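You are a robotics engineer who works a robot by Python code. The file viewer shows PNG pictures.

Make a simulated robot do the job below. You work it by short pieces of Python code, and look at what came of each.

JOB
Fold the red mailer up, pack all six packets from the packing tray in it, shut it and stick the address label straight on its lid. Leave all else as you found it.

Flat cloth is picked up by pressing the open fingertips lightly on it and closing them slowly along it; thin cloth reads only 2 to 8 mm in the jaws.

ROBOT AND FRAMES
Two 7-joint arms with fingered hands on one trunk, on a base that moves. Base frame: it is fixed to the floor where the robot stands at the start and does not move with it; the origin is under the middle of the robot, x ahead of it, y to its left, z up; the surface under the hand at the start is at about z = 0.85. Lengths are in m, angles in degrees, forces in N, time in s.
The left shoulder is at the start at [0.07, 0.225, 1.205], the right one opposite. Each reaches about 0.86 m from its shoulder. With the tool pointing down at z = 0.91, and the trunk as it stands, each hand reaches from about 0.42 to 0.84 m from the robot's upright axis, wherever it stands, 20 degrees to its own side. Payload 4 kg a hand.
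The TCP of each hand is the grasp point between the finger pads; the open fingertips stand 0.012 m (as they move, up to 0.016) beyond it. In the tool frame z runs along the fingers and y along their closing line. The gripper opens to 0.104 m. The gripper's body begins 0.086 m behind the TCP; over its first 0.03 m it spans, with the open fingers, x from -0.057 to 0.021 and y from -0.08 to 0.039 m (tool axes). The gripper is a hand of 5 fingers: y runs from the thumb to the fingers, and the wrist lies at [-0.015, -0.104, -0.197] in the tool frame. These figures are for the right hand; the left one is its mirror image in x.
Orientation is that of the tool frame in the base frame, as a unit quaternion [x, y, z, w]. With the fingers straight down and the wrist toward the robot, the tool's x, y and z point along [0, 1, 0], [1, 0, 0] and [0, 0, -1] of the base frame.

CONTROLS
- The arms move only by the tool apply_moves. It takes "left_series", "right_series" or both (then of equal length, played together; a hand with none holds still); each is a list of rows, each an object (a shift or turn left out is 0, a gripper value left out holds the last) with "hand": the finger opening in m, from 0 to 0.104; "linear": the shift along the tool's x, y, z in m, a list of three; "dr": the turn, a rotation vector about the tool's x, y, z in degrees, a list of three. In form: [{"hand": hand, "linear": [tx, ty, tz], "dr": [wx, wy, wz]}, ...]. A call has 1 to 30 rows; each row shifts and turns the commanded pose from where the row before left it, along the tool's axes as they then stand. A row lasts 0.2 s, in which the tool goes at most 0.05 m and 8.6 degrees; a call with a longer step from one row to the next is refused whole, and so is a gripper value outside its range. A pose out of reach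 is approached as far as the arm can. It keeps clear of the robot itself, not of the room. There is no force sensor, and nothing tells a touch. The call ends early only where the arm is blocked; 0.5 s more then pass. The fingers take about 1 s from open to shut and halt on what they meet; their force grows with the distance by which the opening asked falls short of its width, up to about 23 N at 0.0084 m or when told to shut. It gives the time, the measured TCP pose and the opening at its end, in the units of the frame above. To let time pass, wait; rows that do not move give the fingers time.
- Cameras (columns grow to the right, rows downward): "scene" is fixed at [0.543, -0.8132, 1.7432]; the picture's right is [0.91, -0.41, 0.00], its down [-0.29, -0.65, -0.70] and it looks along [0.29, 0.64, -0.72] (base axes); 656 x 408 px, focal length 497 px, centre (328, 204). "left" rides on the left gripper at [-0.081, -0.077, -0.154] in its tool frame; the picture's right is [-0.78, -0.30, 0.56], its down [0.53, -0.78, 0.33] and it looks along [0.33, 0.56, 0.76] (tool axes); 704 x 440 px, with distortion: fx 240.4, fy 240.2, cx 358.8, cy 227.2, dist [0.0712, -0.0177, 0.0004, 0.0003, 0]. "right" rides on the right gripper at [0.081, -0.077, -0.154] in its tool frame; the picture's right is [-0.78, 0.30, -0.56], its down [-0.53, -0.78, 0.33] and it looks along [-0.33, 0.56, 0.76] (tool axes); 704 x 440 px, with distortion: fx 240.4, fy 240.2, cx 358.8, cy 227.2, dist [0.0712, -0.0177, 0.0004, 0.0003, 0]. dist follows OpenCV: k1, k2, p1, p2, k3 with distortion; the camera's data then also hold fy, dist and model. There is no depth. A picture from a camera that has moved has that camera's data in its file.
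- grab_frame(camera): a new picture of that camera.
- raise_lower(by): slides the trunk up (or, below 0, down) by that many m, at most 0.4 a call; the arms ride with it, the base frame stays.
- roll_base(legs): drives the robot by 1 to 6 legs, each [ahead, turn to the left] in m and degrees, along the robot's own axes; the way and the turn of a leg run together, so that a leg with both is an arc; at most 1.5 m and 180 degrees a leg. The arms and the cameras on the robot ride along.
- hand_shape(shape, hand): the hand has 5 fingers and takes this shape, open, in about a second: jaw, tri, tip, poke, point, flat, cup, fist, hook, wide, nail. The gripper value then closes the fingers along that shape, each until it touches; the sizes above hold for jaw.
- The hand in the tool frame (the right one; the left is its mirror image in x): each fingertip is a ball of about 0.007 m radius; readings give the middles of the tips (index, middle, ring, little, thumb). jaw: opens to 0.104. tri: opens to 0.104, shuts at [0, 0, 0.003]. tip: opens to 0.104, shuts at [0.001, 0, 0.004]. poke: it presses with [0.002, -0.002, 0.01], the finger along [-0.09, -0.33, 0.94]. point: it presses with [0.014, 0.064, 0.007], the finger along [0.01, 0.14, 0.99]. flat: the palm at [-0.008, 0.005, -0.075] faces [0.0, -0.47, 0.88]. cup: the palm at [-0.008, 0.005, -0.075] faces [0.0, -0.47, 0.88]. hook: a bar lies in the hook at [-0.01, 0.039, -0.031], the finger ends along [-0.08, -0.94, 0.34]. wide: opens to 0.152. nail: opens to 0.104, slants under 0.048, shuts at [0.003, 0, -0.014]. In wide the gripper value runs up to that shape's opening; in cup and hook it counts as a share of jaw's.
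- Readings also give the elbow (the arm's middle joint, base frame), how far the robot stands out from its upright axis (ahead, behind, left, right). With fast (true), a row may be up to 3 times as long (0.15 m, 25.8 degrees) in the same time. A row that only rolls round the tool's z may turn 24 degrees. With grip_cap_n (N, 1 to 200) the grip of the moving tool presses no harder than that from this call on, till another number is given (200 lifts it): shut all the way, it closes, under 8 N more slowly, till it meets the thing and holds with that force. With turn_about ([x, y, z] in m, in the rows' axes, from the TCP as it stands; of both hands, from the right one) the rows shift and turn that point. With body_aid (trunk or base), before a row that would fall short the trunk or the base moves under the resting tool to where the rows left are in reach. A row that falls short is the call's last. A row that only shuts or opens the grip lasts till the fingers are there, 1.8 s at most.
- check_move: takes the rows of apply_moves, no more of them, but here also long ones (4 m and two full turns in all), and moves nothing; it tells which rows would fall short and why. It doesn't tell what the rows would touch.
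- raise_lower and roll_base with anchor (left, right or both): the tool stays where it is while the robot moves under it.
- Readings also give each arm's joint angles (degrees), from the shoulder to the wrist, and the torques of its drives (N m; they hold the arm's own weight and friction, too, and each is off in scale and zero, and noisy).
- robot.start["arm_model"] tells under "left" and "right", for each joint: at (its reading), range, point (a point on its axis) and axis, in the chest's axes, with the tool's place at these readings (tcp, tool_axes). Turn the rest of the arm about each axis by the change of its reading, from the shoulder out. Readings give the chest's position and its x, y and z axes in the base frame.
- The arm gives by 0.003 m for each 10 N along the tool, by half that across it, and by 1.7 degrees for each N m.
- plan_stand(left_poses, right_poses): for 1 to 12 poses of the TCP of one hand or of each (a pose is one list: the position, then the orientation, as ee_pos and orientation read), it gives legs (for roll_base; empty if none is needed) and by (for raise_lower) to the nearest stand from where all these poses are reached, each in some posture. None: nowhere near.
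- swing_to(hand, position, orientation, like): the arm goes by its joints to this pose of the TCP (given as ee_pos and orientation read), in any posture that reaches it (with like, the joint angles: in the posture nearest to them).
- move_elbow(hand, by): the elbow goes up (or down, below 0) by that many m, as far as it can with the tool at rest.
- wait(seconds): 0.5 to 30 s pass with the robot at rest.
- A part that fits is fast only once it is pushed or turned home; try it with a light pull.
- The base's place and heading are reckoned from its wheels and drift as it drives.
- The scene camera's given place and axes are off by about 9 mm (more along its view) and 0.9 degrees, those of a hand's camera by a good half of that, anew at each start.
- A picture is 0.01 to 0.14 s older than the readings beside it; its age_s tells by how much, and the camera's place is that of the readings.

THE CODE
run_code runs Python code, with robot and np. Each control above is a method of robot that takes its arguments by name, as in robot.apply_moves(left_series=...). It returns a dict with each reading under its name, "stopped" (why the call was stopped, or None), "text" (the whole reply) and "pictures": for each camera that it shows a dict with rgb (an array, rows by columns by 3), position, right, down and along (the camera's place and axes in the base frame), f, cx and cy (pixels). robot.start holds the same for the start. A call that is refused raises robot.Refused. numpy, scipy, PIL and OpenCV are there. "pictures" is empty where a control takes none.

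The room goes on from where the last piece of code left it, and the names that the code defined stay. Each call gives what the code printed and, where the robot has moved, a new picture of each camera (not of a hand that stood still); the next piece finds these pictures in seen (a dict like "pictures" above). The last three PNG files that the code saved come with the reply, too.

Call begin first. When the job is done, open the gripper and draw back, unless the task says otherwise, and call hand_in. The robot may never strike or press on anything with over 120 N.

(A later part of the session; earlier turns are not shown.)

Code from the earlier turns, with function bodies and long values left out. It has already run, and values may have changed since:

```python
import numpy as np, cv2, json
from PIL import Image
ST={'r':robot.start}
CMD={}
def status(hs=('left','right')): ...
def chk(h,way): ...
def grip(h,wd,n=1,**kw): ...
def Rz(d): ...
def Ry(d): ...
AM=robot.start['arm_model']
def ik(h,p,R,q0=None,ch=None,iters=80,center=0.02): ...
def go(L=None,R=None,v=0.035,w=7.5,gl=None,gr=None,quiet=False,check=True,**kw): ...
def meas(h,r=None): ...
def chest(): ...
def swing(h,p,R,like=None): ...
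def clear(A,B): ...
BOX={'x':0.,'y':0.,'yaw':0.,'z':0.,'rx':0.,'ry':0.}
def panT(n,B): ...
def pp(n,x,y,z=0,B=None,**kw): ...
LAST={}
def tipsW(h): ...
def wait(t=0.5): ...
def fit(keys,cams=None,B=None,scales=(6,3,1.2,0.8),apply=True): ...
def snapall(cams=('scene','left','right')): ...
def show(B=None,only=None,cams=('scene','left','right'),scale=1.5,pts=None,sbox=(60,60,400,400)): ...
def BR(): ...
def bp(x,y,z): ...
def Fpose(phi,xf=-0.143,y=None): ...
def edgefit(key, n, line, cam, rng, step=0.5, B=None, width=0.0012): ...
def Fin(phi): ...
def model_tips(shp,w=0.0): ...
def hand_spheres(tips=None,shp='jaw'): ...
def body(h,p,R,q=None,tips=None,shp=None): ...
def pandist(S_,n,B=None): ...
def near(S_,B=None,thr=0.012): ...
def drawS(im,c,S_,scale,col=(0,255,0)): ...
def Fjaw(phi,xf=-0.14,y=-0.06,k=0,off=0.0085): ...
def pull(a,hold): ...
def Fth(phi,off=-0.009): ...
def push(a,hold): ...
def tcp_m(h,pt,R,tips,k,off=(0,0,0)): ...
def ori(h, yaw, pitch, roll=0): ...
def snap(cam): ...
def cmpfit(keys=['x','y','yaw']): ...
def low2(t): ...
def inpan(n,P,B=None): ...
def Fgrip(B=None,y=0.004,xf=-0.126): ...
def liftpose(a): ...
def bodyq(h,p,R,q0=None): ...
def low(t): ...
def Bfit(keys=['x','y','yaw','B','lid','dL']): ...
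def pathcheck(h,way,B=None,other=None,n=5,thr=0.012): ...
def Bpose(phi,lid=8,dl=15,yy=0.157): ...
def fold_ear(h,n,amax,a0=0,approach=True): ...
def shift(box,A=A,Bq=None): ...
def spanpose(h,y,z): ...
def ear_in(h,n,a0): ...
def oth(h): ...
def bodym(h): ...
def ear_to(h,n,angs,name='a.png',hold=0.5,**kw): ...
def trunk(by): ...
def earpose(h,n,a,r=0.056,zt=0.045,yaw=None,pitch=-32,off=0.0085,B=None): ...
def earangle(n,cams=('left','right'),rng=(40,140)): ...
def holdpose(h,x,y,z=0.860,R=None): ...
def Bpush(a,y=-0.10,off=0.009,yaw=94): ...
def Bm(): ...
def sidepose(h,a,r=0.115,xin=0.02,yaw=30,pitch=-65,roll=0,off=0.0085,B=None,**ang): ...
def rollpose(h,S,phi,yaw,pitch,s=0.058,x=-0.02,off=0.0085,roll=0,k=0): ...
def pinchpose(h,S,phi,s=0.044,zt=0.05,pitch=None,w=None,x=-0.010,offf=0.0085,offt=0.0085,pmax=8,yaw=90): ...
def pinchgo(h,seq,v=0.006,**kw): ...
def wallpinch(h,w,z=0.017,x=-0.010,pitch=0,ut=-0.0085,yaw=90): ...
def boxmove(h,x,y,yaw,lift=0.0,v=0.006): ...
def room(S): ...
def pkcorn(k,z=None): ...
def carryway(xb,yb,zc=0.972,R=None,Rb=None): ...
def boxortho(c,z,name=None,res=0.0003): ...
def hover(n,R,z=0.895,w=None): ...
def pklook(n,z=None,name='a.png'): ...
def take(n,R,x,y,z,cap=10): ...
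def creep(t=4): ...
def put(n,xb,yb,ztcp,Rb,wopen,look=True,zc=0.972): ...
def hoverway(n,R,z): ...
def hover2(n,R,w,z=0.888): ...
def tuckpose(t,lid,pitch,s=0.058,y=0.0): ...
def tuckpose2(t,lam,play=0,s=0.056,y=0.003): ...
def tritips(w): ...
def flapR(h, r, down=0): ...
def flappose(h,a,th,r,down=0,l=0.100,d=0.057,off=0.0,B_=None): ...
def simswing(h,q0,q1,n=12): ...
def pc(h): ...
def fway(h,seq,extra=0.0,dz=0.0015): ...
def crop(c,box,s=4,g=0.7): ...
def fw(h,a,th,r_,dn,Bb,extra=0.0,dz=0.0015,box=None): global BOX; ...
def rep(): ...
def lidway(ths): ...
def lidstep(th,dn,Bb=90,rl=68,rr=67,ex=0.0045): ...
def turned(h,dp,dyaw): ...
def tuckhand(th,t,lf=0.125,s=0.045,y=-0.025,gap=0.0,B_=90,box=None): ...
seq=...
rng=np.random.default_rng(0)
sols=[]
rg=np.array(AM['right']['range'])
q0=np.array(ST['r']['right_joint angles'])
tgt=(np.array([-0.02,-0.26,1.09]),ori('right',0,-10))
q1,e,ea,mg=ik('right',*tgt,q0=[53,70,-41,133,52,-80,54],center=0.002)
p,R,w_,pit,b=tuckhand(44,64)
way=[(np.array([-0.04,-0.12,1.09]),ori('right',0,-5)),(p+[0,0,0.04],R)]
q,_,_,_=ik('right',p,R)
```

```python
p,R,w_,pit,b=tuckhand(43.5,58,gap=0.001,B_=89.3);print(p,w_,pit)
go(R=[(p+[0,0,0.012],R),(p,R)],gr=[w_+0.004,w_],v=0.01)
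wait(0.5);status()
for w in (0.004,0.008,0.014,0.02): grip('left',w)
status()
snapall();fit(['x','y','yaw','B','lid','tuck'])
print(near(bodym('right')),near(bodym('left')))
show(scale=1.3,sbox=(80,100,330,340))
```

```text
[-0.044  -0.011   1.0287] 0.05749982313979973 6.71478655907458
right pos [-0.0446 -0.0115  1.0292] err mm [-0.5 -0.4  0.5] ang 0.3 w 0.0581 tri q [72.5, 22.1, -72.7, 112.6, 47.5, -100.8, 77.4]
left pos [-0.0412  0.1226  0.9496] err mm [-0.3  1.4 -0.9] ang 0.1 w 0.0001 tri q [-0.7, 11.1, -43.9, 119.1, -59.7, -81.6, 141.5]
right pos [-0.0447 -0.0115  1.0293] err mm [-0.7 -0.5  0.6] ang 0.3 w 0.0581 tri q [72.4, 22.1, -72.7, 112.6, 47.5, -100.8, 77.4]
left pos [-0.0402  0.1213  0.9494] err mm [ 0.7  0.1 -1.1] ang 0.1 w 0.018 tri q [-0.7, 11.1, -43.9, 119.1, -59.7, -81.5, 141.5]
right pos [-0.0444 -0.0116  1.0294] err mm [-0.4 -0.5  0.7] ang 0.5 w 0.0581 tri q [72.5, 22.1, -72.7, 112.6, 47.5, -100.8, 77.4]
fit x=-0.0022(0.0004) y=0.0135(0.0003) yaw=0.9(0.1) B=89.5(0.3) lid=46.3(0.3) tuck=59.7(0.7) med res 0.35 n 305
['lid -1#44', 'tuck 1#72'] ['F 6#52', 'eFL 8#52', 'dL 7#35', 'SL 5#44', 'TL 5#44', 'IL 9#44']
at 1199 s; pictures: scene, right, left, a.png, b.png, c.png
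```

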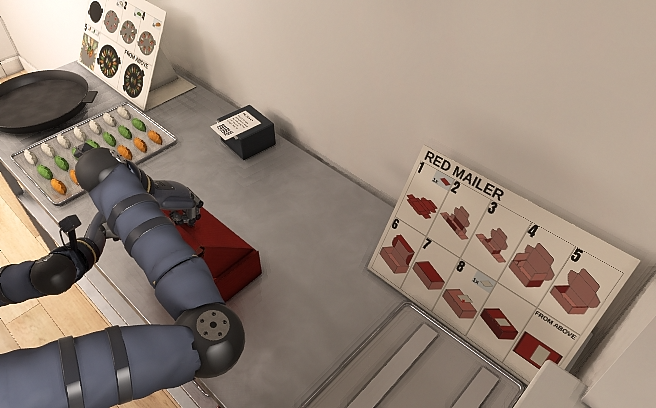

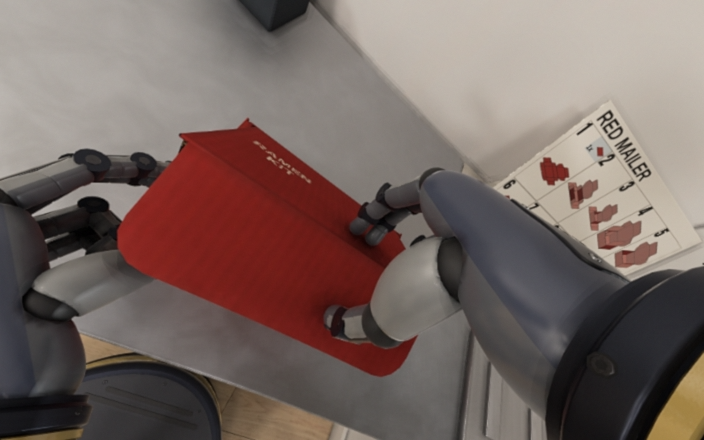

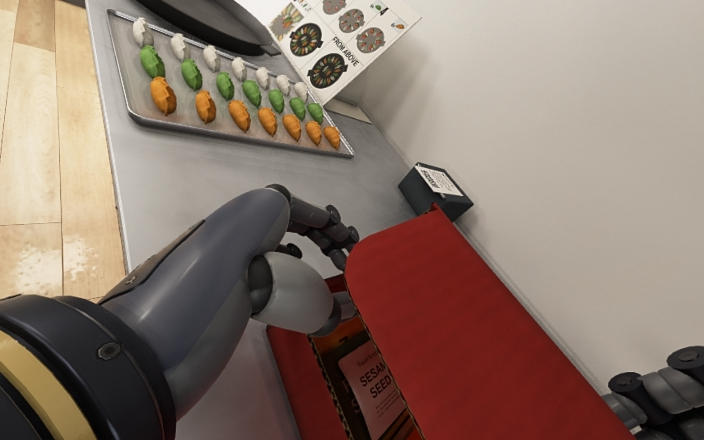

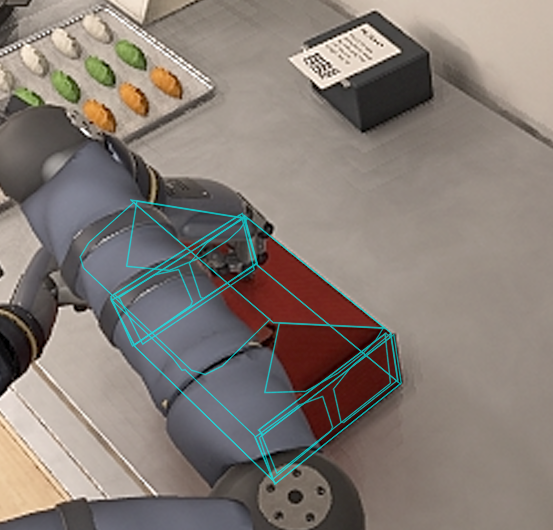

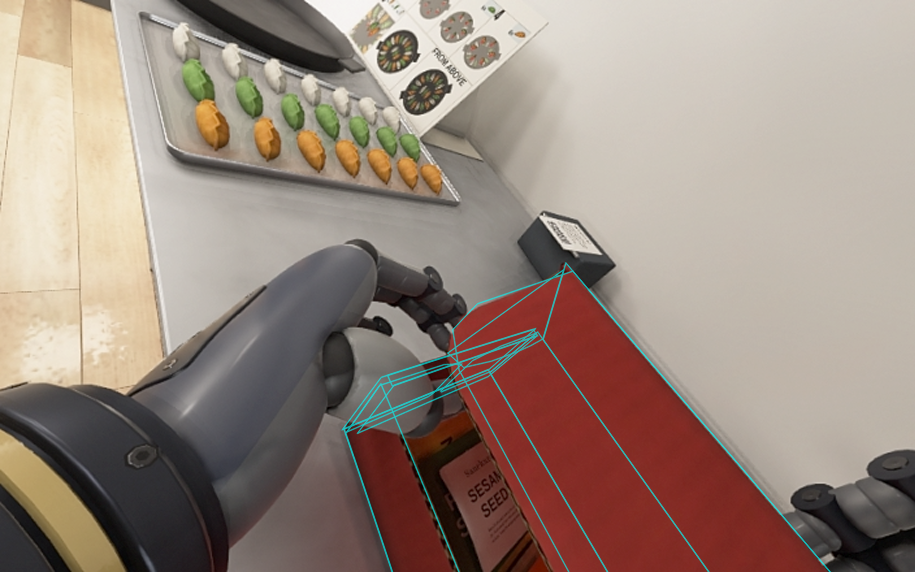

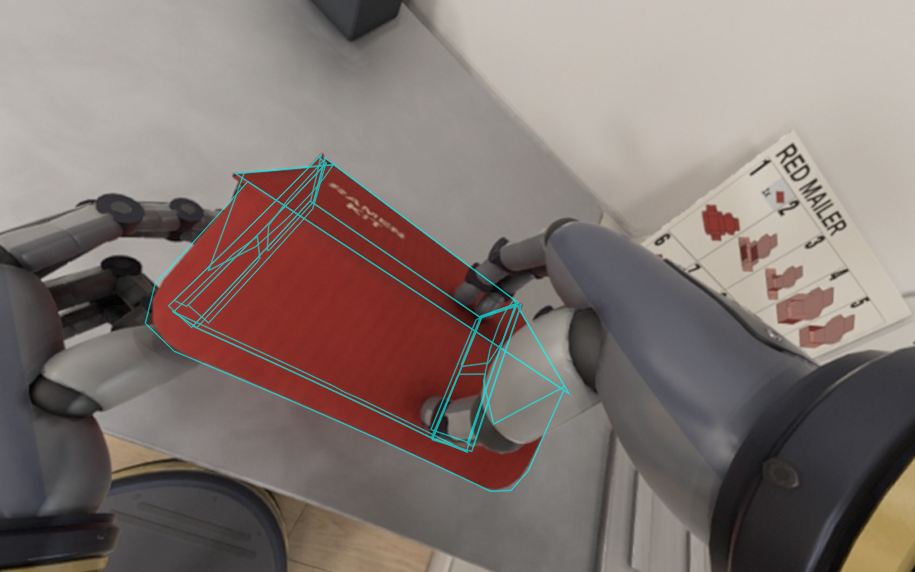

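```python
def backstop(y=0.008,z=0.064,w=0.09,gap=0.0,tilt=6,box=None):
    b=dict(box or BOX);tips=tritips(w)*[-1,1,1]
    R=Ry(tilt)@ori('left',90,0)
    v=R@(tips[0]-tips[4]);a=np.degrees(np.arctan2(v[0],-v[1]));R=Rz(-a)@R
    R=Rz(b['yaw'])@R
    c=pp('B',0.0768+z,y,-(0.0085+gap),B=b)
    return c-R@((tips[0]+tips[4])/2),R
pb,Rb=backstop();q,e,ea,mg=ik('left',pb,Rb,q0=[60,30,-30,50,100,-70,0]);print(pb,np.round(q),e,mg)
S_=body('left',pb,Rb,q,tritips(0.09),'tri');print(near(S_,None,0.006),clear(S_,bodym('right')),(tritips(0.09)*[-1,1,1])@Rb.T+pb)
for a in [(44,64),(36,104),(22,102)]:
    p,R,w_,pit,b=tuckhand(*a);qq,_,_,_=ik('right',p,R);print(a,clear(S_,body('right',p,R,qq,tritips(w_),'tri')))
p,R=CMD['left']
outL=[(p+[-0.014,0.002,0.005],R),(p+[-0.036,0.012,0.009],flapR('left',70,22)),(np.array([-0.085,0.175,0.968]),flapR('left',55,22)),(np.array([-0.055,0.225,0.995]),flapR('left',38,28)),(np.array([0.04,0.23,1.02]),flapR('left',45,55)),(np.array([0.125,0.17,1.0]),ori('left',80,-10)),(pb+[0.025,0,0.045],Rb)]
pathcheck('left',outL,other=bodym('right'),thr=0.005,n=4)
chk('left',outL+[(pb,Rb)])
```

```text
[0.0881 0.0232 0.9181] [ 65.  12. -60.  50.  89. -74. -55.] 2.4885876471244096e-16 34.80423500605044
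['B -0#72', 'lid 0#71'] 0.07115572663330882 [[ 0.0842 -0.0294  0.915 ]
 [ 0.1016 -0.0277  0.9132]
 [ 0.1171  0.0338  0.9693]
 [ 0.1288  0.0358  0.975 ]
 [ 0.0826  0.075   0.9151]]
(44, 64) 0.07227164388016469
(36, 104) 0.09078743367298964
(22, 102) 0.10946986785315649
every row is in reach
left fingertips at the last pose, as now bent (base frame): [[0.652, -0.043, 0.913], [0.667, -0.035, 0.911], [0.676, -0.003, 0.969], [0.685, 0.003, 0.974], [0.643, -0.008, 0.913]]
at 1199 s; pictures: scene
```

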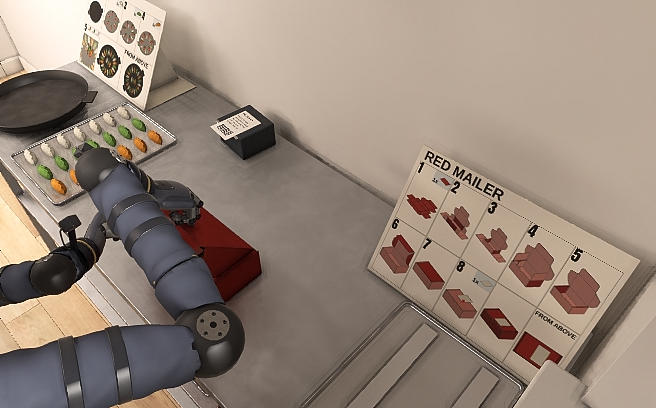

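```python
go(L=outL[:2],v=0.01,w=4)
go(L=outL[2:5],v=0.025,w=6)
grip('left',0.09,grip_cap_n=200)
pathcheck('left',outL[5:],other=bodym('right'),thr=0.01,n=4)
go(L=outL[5:],v=0.025,w=6)
status(['right'])
snapall();fit(['x','y','yaw','B','lid','tuck'])
show(scale=1.3,sbox=(80,100,330,340))
```

```text
left pos [-0.0768  0.1331  0.9577] err mm [ 0.2 -0.1 -1.8] ang 0.2 w 0.0185 tri q [-6.6, 17.8, -44.2, 128.2, -57.7, -78.8, 140.1]
left pos [0.0392 0.2314 1.0175] err mm [-0.8  1.4 -2.5] ang 0.2 w 0.0189 tri q [38.5, 49.5, -41.9, 122.0, 22.2, -84.5, 107.9]
left pos [0.1135 0.024  0.9622] err mm [ 0.4  0.8 -0.9] ang 0.2 w 0.0927 tri q [73.0, 9.0, -64.5, 40.7, 96.5, -75.4, -58.0]
right pos [-0.0442 -0.0119  1.0296] err mm [-0.2 -0.9  0.9] ang 0.2 w 0.0584 tri q [72.4, 22.0, -72.7, 112.4, 47.7, -100.8, 77.3]
fit x=-0.0006(0.0008) y=0.0142(0.0003) yaw=0.7(0.1) B=90.5(0.5) lid=45.4(0.5) tuck=60.2(0.7) med res 0.52 n 371
at 1210 s; pictures: scene, left, a.png, b.png, c.png
```

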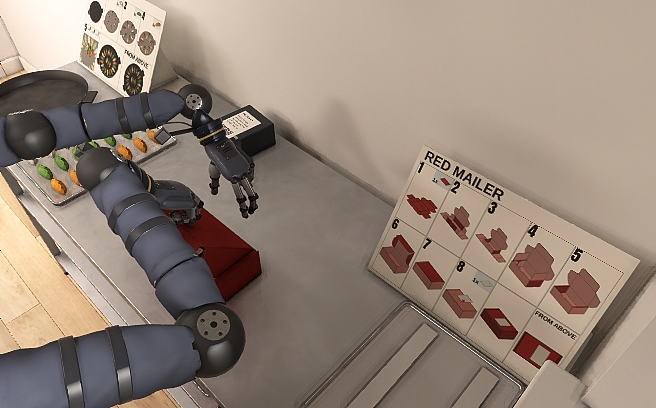

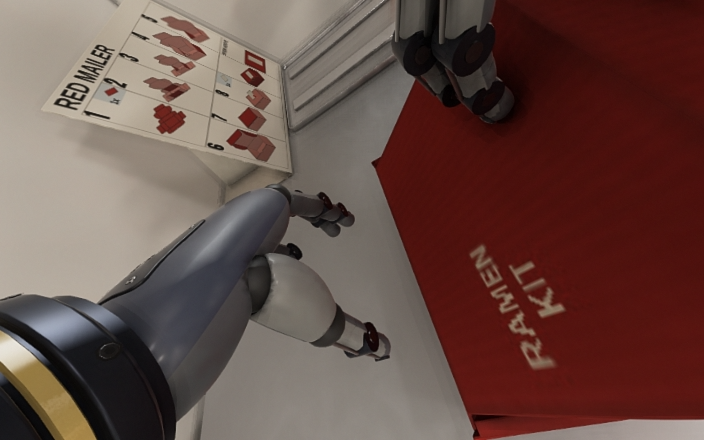

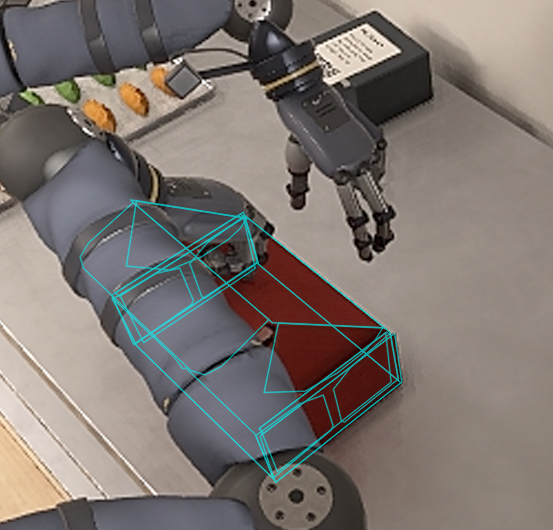

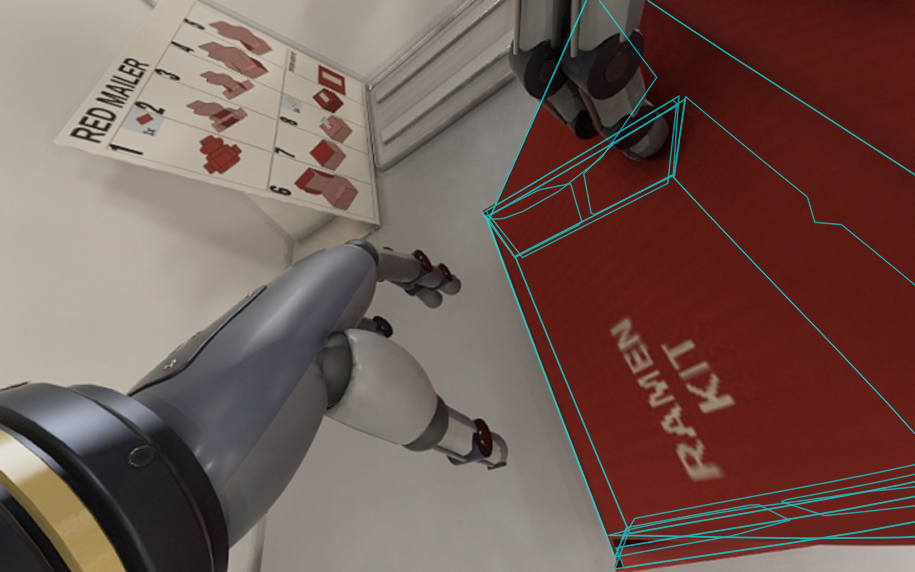

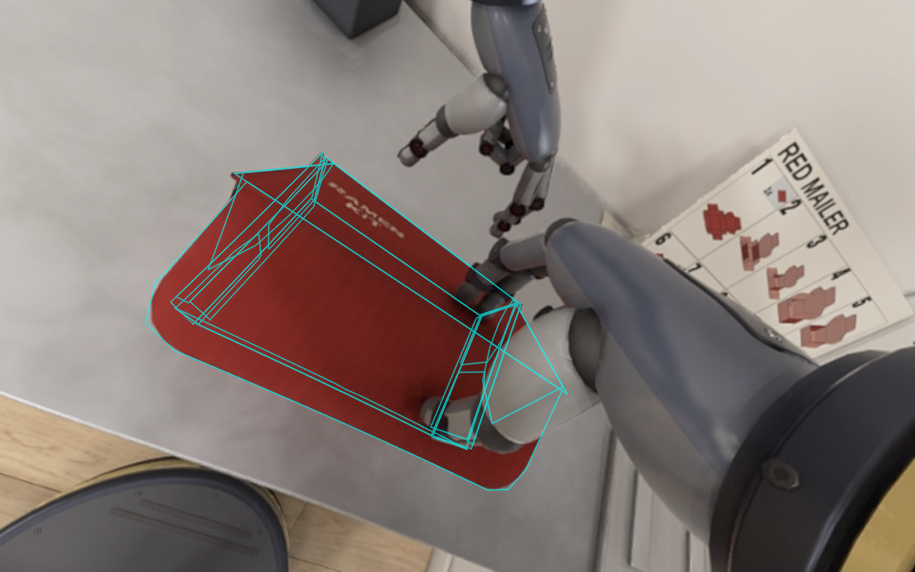

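```python
BOX.update(x=-0.0018,B=89.7,lid=46.2)
pb,Rb=backstop(gap=0.0008,w=0.0927)
go(L=[(pb+[0.012,0,0.001],Rb),(pb+[0,0,0.001],Rb)],v=0.012)
print(tipsW('left')[[0,4]],near(bodym('left'),None,0.006))
BT=dict(BOX)
def tuckgo(seq,v=0.006,w=2.5,**kw):
    way=[];ws=[]
    for a in seq:
        p,R,w_,pit,b=tuckhand(*a,box=BT,**kw);way.append((p,R));ws.append(w_)
    go(R=way,gr=ws,v=v,w=w);BOX.update(lid=b['lid'],tuck=b['tuck'],B=b['B']);wait(0.5)
    print(ST['r']['right_fingertips'][0],ST['r']['right_fingertips'][4],ws[-1]);status()
tuckgo([(43,68),(41.5,78),(40,88)])
snapall();fit(['x','y','yaw','B','lid','tuck','F'])
print(near(bodym('right')),near(bodym('left')))
show(scale=1.3,sbox=(80,100,330,340))
```

```text
left pos [0.0887 0.0248 0.9167] err mm [-0.3  1.  -2.4] ang 0.3 w 0.0927 tri q [67.6, 13.0, -67.1, 49.2, 96.1, -70.3, -55.7]
[[ 0.0844 -0.0283  0.9138]
 [ 0.0837  0.0773  0.914 ]] ['B 0#35', 'lid 1#34']
right pos [-0.0487 -0.0112  1.0098] err mm [-1.6  0.1  0.5] ang 0.3 w 0.0515 tri q [69.1, 24.5, -85.5, 125.0, 18.2, -99.7, 88.2]
[0.0092, 0.0316, 0.0041] [-0.0002, -0.0338, 0.0032] 0.049973207468760855
left pos [0.0885 0.0244 0.9178] err mm [-0.5  0.5 -1.3] ang 0.3 w 0.0927 tri q [67.7, 13.0, -67.0, 49.3, 96.1, -70.4, -55.6]
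right pos [-0.0487 -0.0112  1.0097] err mm [-1.6  0.1  0.4] ang 0.5 w 0.0516 tri q [69.1, 24.5, -85.5, 125.0, 18.3, -99.7, 88.2]
fit x=-0.0017(0.0002) y=0.0137(0.0004) yaw=0.8(0.1) B=88.9(0.2) lid=52.8(0.3) tuck=81.5(0.3) F=86.3(0.5) med res 0.61 n 465
['lid 1#35', 'tuck 0#72'] ['B -1#35', 'lid -0#34']
at 1215 s; pictures: scene, right, left, a.png, b.png, c.png
```

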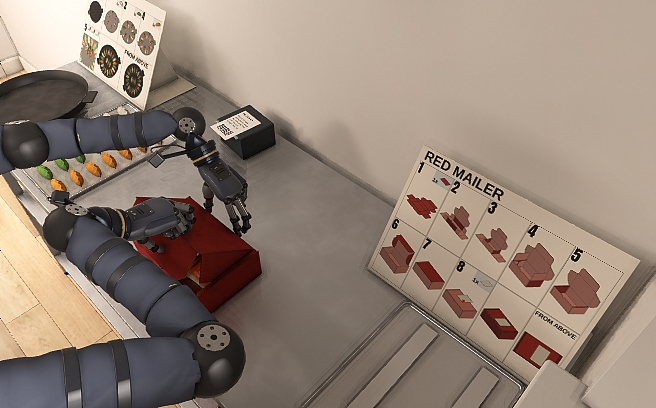

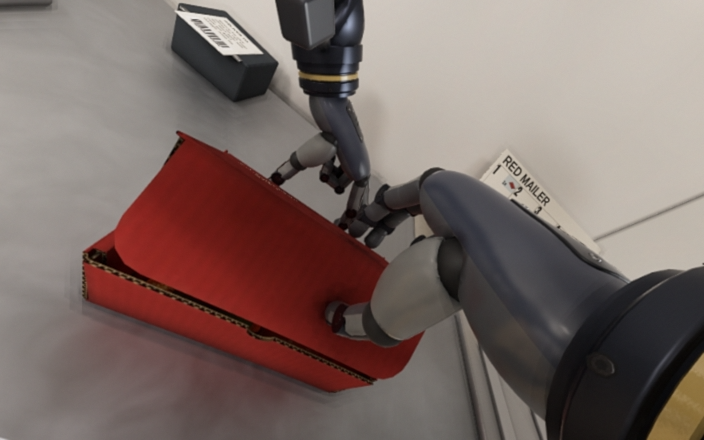

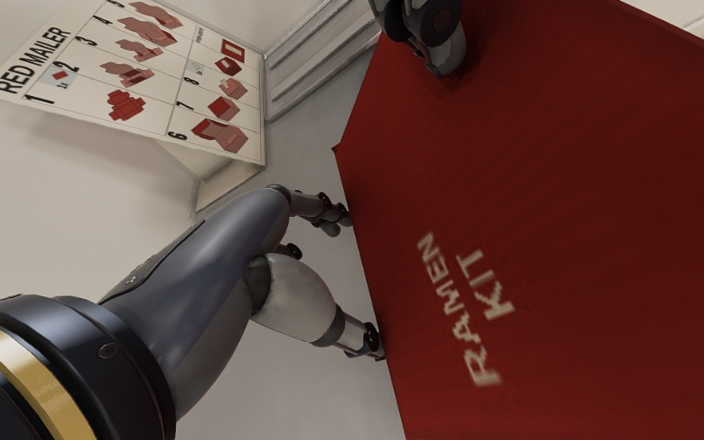

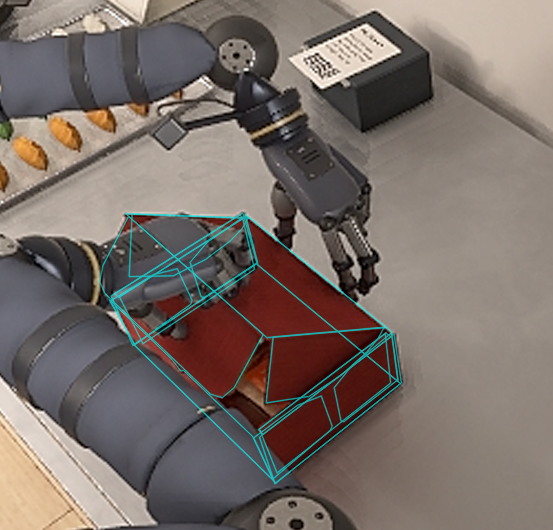

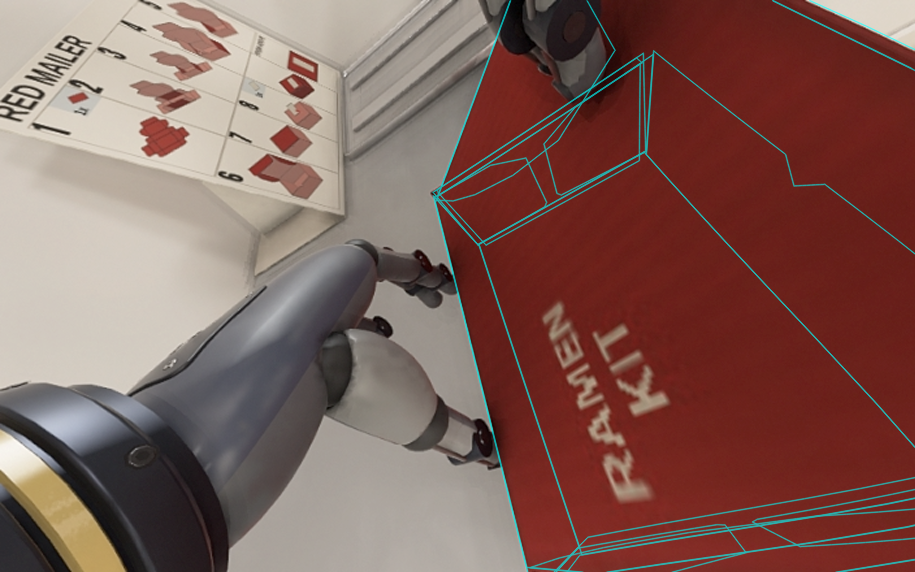

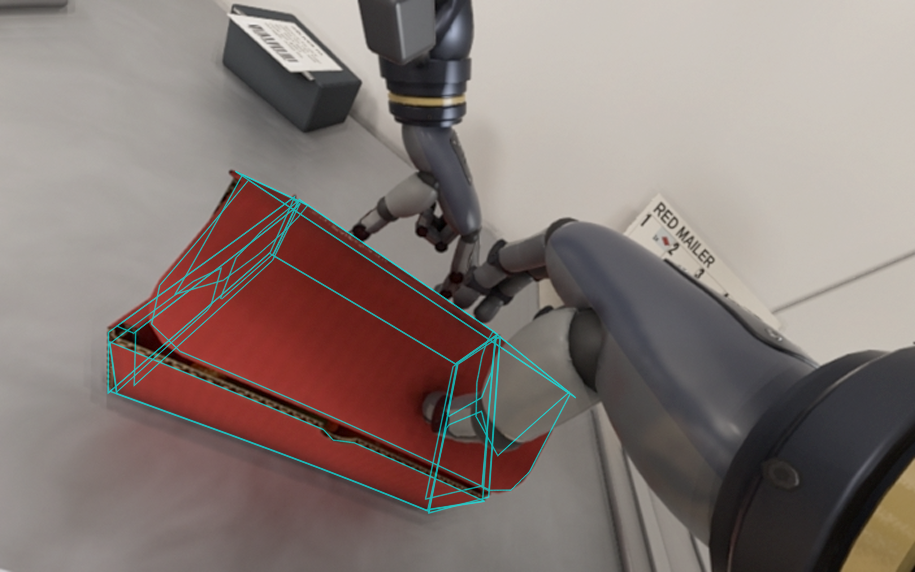

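```python
def contacts():
    t=tipsW('right');Rp,tp=panT('tuck',BOX);a=Rp.T@(t[4]-tp);Rp,tp=panT('lid',BOX);f=Rp.T@((t[0]+t[1])/2-tp)
    tip=BR().T@(pp('tuck',0.377,0,-0.0015)-bp(0,0,0));Ft=BR().T@(pp('F',-0.1545,0.05,0.0015)-bp(0,0,0))
    print('thumb s %.4f off %.4f | fingers l %.4f off %.4f | th %.1f t %.1f | tuck tip outer'%(a[0]-0.305,a[2],f[0]-0.1545,f[2],180-BOX['B']-BOX['lid'],BOX['tuck']),tip[[0,2]],'F top inner',Ft[[0,2]])
contacts()
tuckgo([(39.5,97),(38,106)],s=0.047)
BOX.update(tuck=99,lid=54,B=88.5)
snapall();fit(['x','y','yaw','B','lid','tuck','F']);contacts()
show(scale=1.5,sbox=(80,100,330,340))
```

```text
thumb s 0.0448 off -0.0088 | fingers l 0.1266 off -0.0100 | th 38.3 t 81.5 | tuck tip outer [-0.0936  0.9733] F top inner [-0.0805  0.9282]
right pos [-0.0461 -0.0118  1.0004] err mm [-0.7 -0.5  1.4] ang 0.2 w 0.0483 tri q [66.5, 24.5, -96.8, 127.2, -5.5, -101.1, 94.3]
[0.008, 0.0307, 0.0034] [-0.0002, -0.0338, 0.0032] 0.04572965675664139
left pos [0.0887 0.0244 0.9178] err mm [-0.3  0.6 -1.3] ang 0.3 w 0.0914 tri q [67.7, 13.0, -67.0, 49.4, 96.1, -70.4, -55.6]
right pos [-0.0466 -0.0118  0.9992] err mm [-1.1 -0.6  0.2] ang 0.4 w 0.0485 tri q [66.5, 24.5, -96.9, 127.1, -5.5, -101.0, 94.3]
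fit x=0.0017(0.0002) y=0.0138(0.0004) yaw=1.3(0.1) B=89.0(0.2) lid=57.5(0.2) tuck=89.4(1.1) F=85.6(0.5) med res 0.57 n 504
thumb s 0.0432 off -0.0048 | fingers l 0.1280 off -0.0151 | th 33.6 t 89.4 | tuck tip outer [-0.0891  0.9528] F top inner [-0.0815  0.9282]
at 1218 s; pictures: scene, right, a.png, b.png, c.png
```

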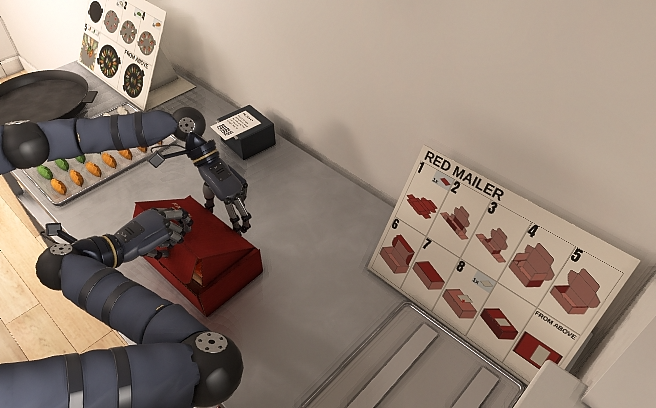

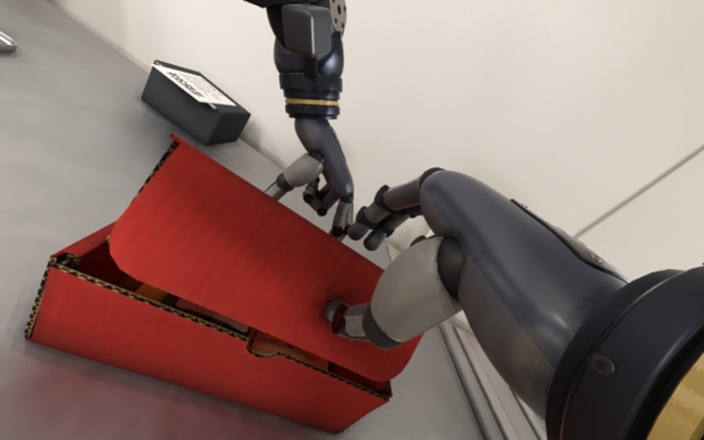

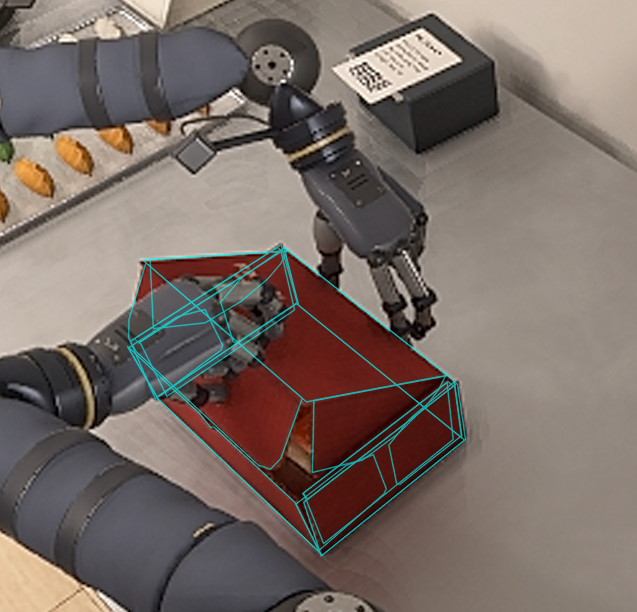

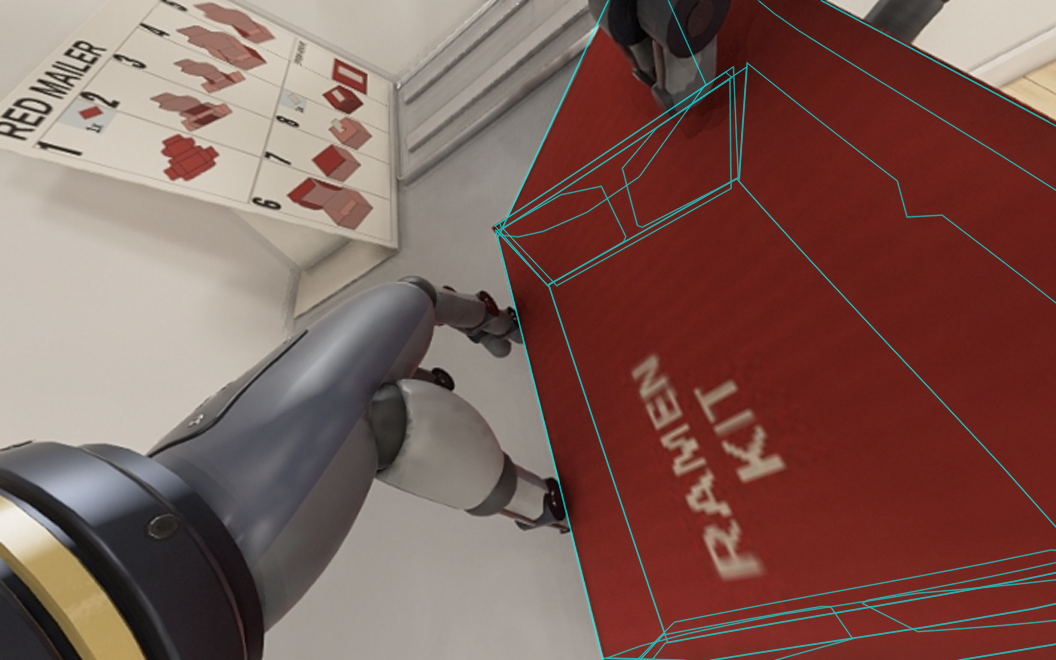

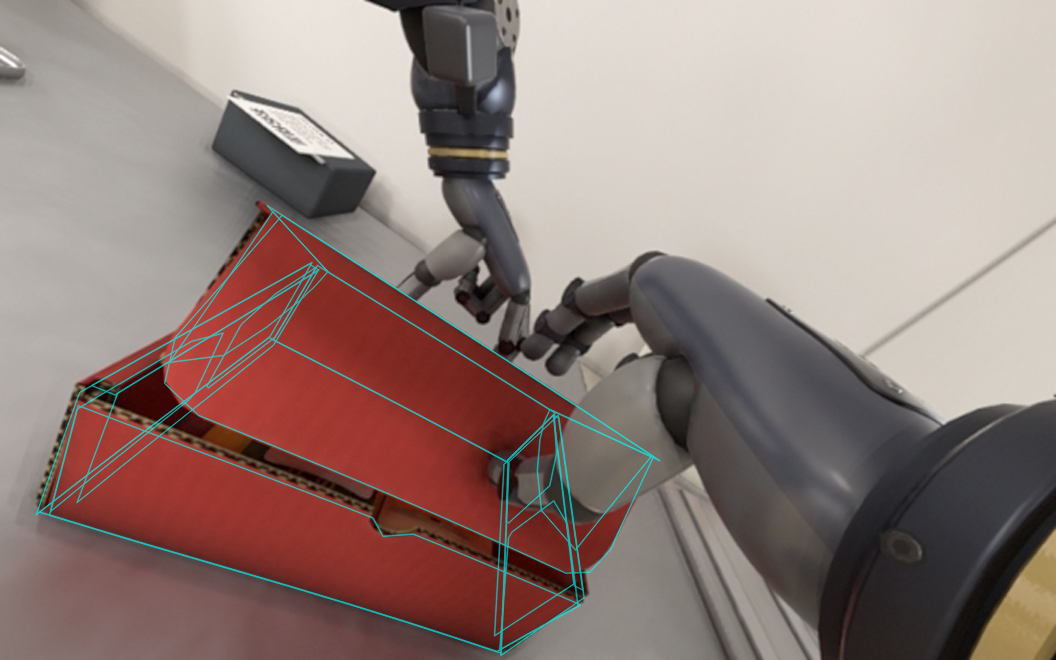

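```python
def thumbP(th,t,s=0.044,off=-0.0078,y=-0.025):
    b=dict(BOX,lid=180-BOX['B']-th,tuck=t);return pp('tuck',0.305+s,y,off,B=b)
def solve_t():
    # tuck angle from the thumb's place
    best=min(np.arange(70,115,0.25),key=lambda t:abs((lambda Rp,tp:(Rp.T@(tipsW('right')[4]-tp))[2])(*panT('tuck',dict(BOX,tuck=t)))+0.0078));return best
print(solve_t())
def thumbmove(dp,dpit=0,v=0.005,gr=None):
    p,R=CMD['right'];c=tipsW('right')[4]-meas('right')[0]+p;Q=BR()@Ry(dpit)@BR().T
    go(R=(c+Q@(p-c)+np.array(dp),Q@R),v=v,w=2.5,gr=gr,quiet=True);wait(0.5);status(['right'])
t0=solve_t();d=thumbP(33.5,104)-thumbP(33.6,t0);print(d)
thumbmove(d+[0.001,0,0],-8)
BOX.update(tuck=103,lid=58)
snapall();fit(['x','y','yaw','B','lid','tuck','F']);contacts();print(solve_t())
show(scale=1.5,sbox=(100,170,300,340))
```

```text
93.5
[ 0.0066  0.0001 -0.0049]
right pos [-0.0422 -0.0115  0.9983] err mm [-1.3 -0.3  0.7] ang 0.3 w 0.0456 tri q [66.0, 23.8, -102.2, 125.8, -16.2, -102.3, 97.0]
fit x=0.0018(0.0002) y=0.0138(0.0003) yaw=1.4(0.1) B=88.7(0.2) lid=56.8(0.3) tuck=103.4(1.1) F=86.0(0.4) med res 0.53 n 462
thumb s 0.0420 off -0.0062 | fingers l 0.1281 off -0.0165 | th 34.5 t 103.4 | tuck tip outer [-0.073   0.9469] F top inner [-0.081   0.9282]
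105.5
at 1220 s; pictures: scene, right, left, a.png, b.png, c.png
```

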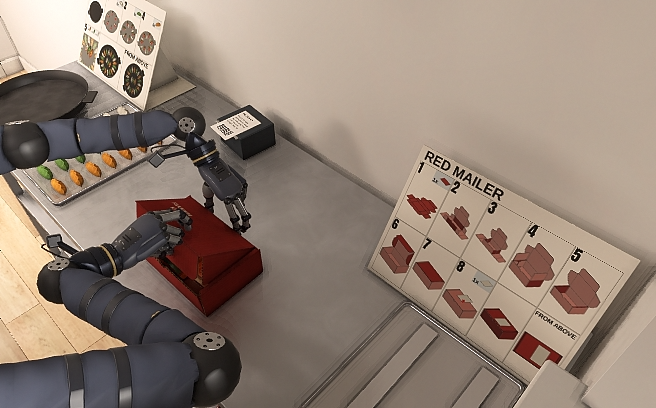

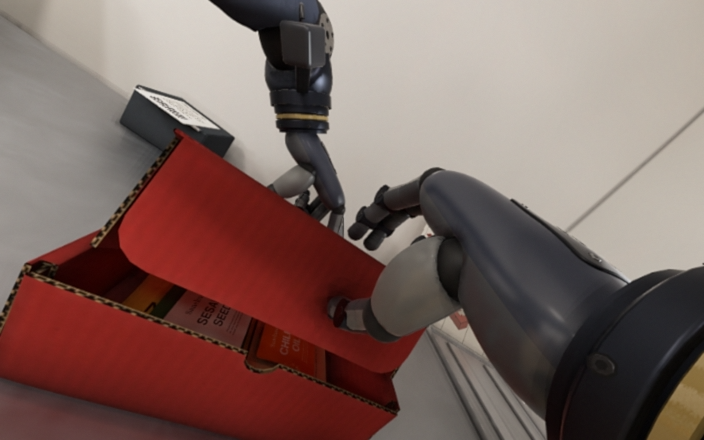

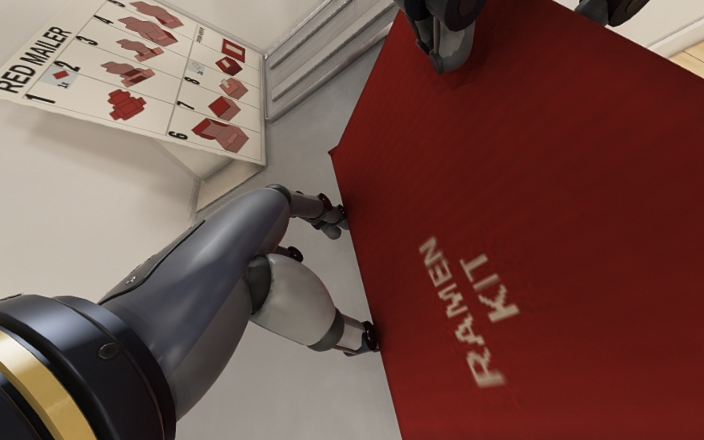

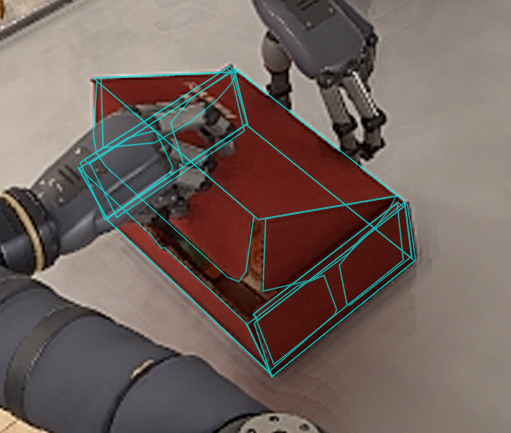

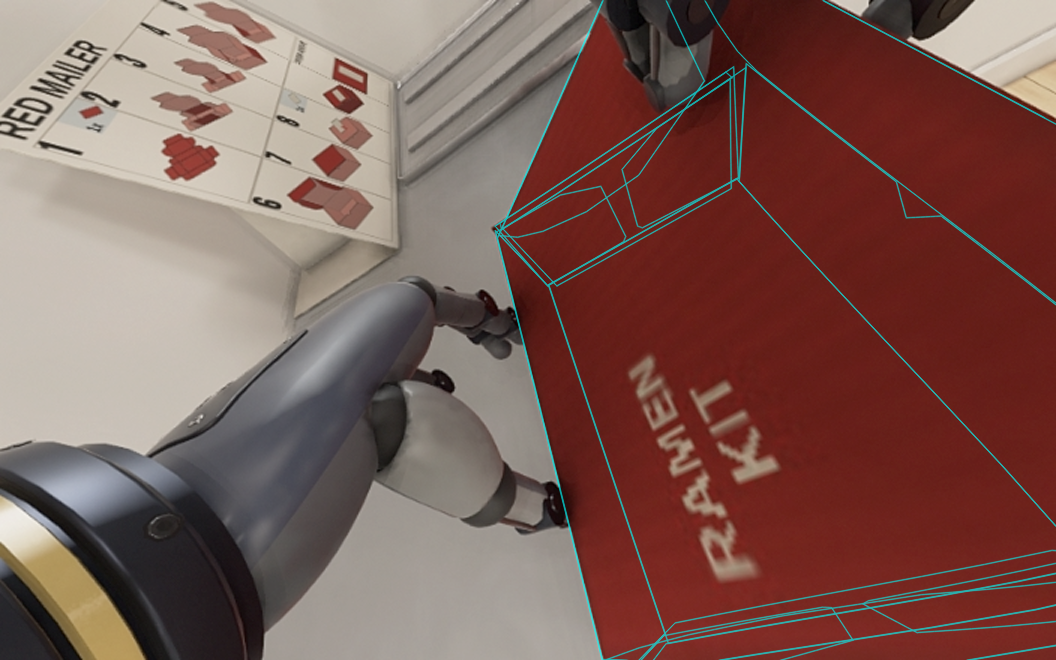

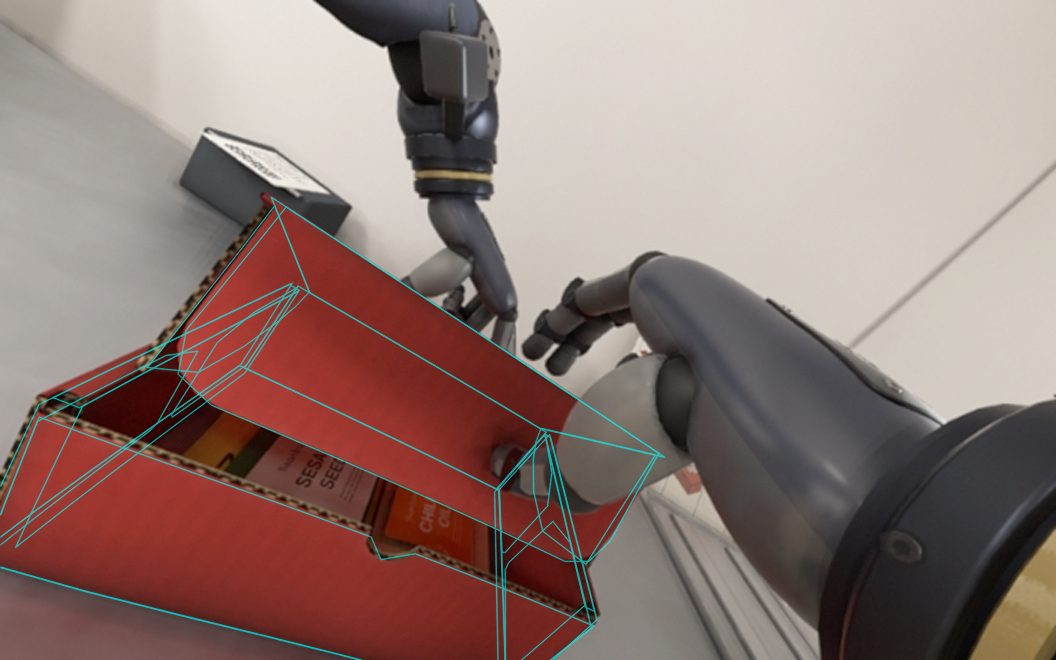

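```python
s0=0.042
d1=thumbP(29,103.5,s0)-thumbP(34.5,104,s0);d2=thumbP(23.5,102.5,s0)-thumbP(29,103.5,s0);print(d1,d2)
thumbmove(d1,-3)
BOX.update(tuck=103,lid=62);snapall();fit(['x','yaw','B','lid','tuck','F']);contacts();print(solve_t())
Image.fromarray(LAST['right']['rgb']).resize((1056,660),Image.BICUBIC).save('a.png')
crop('scene',(120,190,280,330),6,0.6).save('b.png')
```

```text
[-0.0043 -0.0001 -0.0141] [-0.0033 -0.0001 -0.0143]
right pos [-0.0473 -0.0136  0.9842] err mm [-1.  -2.2 -0.5] ang 0.2 w 0.0472 tri q [63.9, 23.5, -105.4, 124.5, -22.5, -102.8, 99.0]
fit x=0.0017(0.0002) yaw=1.4(0.1) B=88.6(0.2) lid=60.7(0.2) tuck=102.4(1.0) F=85.5(0.4) med res 0.52 n 468
thumb s 0.0487 off -0.0045 | fingers l 0.1256 off -0.0110 | th 30.7 t 102.4 | tuck tip outer [-0.075   0.9372] F top inner [-0.0816  0.9282]
106.25
at 1221 s; pictures: scene, right, a.png, b.png
```

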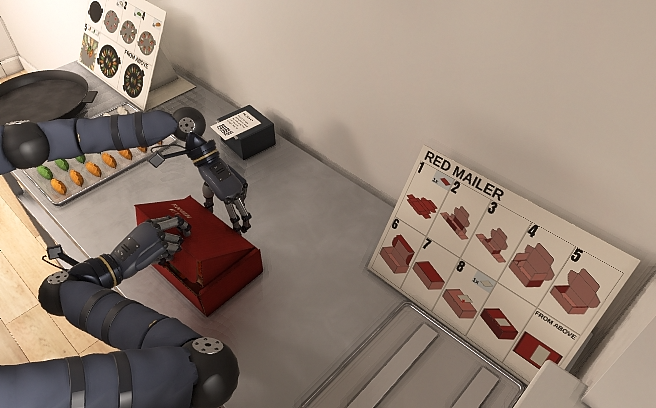

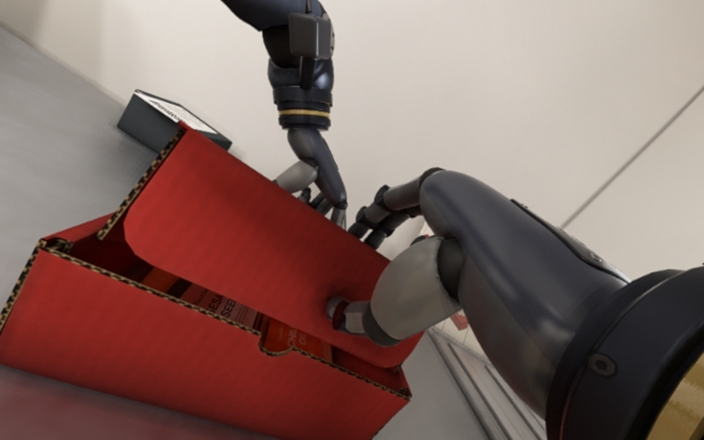

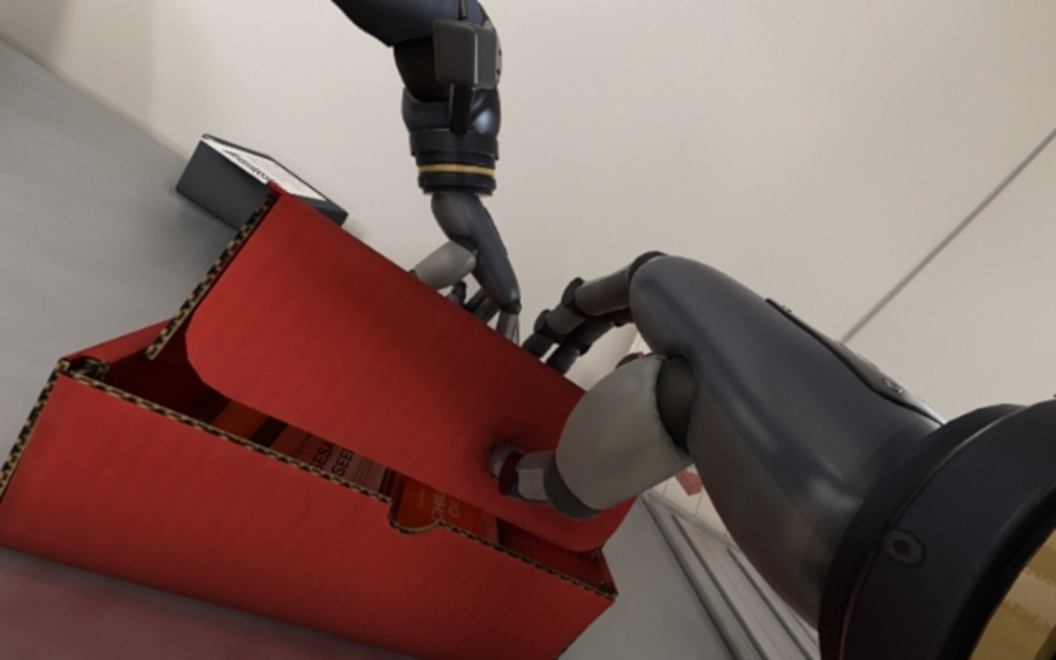

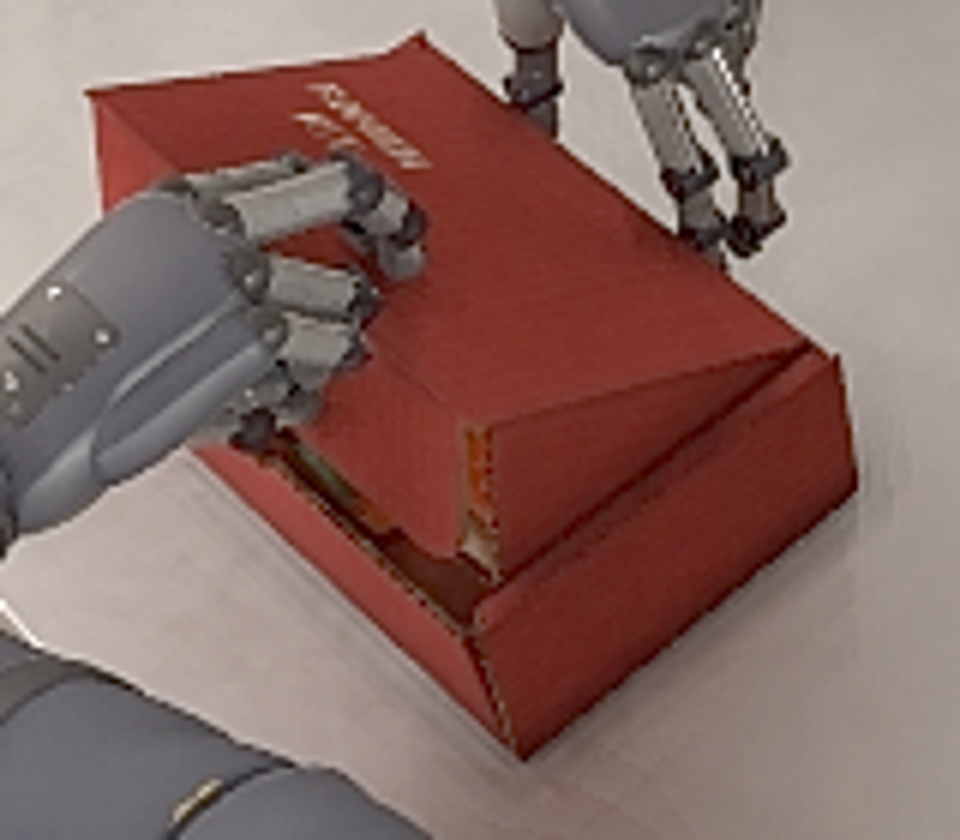

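```python
T=tipsW('right');f=(T[0]+T[1])/2
b1=dict(BOX,lid=180-BOX['B']-24,tuck=101.5)
ft=pp('lid',0.1545+0.1256,-0.026,-0.0078,B=b1)
tt=thumbP(24,101.5,0.047,off=-0.0045,y=-0.026)
print('fingers',f,ft,'thumb',T[4],tt)
v0=f-T[4];v1=ft-tt;dpit=-np.degrees(np.arctan2(v1[2],v1[0])-np.arctan2(v0[2],v0[0]));dw=np.linalg.norm(v1)-np.linalg.norm(v0);print(dpit,dw)
p,R=CMD['right'];Q=BR()@Ry(dpit)@BR().T;c0=(f+T[4])/2;c1=(ft+tt)/2;pm,_=meas('right')
pn=c1+Q@(pm-c0)+(p-pm);pn[1]=p[1];Rn=Q@R
wcmd=0.0457+dw
q,e,ea,mg=ik('right',pn,Rn,center=0.001,iters=20);print(pn,np.round(q),mg,near(body('right',pn,Rn,q,tritips(wcmd+0.002),'tri'),b1,0.008))
go(R=(pn,Rn),gr=wcmd,v=0.004,w=2);wait(0.5)
BOX.update(b1);snapall();fit(['x','yaw','B','lid','tuck','F']);contacts();print(near(bodym('right')));status()
Image.fromarray(LAST['right']['rgb']).resize((1056,660),Image.BICUBIC).save('a.png')
crop('scene',(120,190,280,330),6,0.6).save('b.png')
```

```text
fingers [-0.0219 -0.0136  1.002 ] [-0.0309 -0.0129  0.9867] thumb [-0.0682 -0.0137  0.9603] [-0.0713 -0.0139  0.9446]
-4.196524902665256 -0.004088005355070076
[-0.0526 -0.0113  0.969 ] [  61.   22. -109.  122.  -31. -104.  101.] 11.06724446314378 ['lid 0#44', 'tuck -5#72']
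right pos [-0.0546 -0.0127  0.9689] err mm [-2.  -1.3 -0.1] ang 0.1 w 0.0427 tri q [62.1, 22.1, -110.2, 121.7, -29.8, -104.7, 102.0]
fit x=0.0017(0.0002) yaw=1.5(0.1) B=90.5(0.2) lid=65.1(0.3) tuck=105.8(2.4) F=86.0(0.4) med res 0.61 n 498
thumb s 0.0473 off -0.0074 | fingers l 0.1245 off -0.0074 | th 24.4 t 105.8 | tuck tip outer [-0.0734  0.9196] F top inner [-0.081   0.9282]
['F 9#72', 'lid -1#35', 'tuck -1#72']
left pos [0.0894 0.0255 0.9176] err mm [ 0.4  1.7 -1.5] ang 0.4 w 0.09 tri q [67.7, 13.0, -67.0, 49.3, 96.1, -70.4, -55.5]
right pos [-0.0544 -0.0127  0.9686] err mm [-1.8 -1.4 -0.4] ang 0.1 w 0.0443 tri q [62.1, 22.1, -110.2, 121.7, -29.8, -104.7, 102.0]
at 1223 s; pictures: scene, right, a.png, b.png
```

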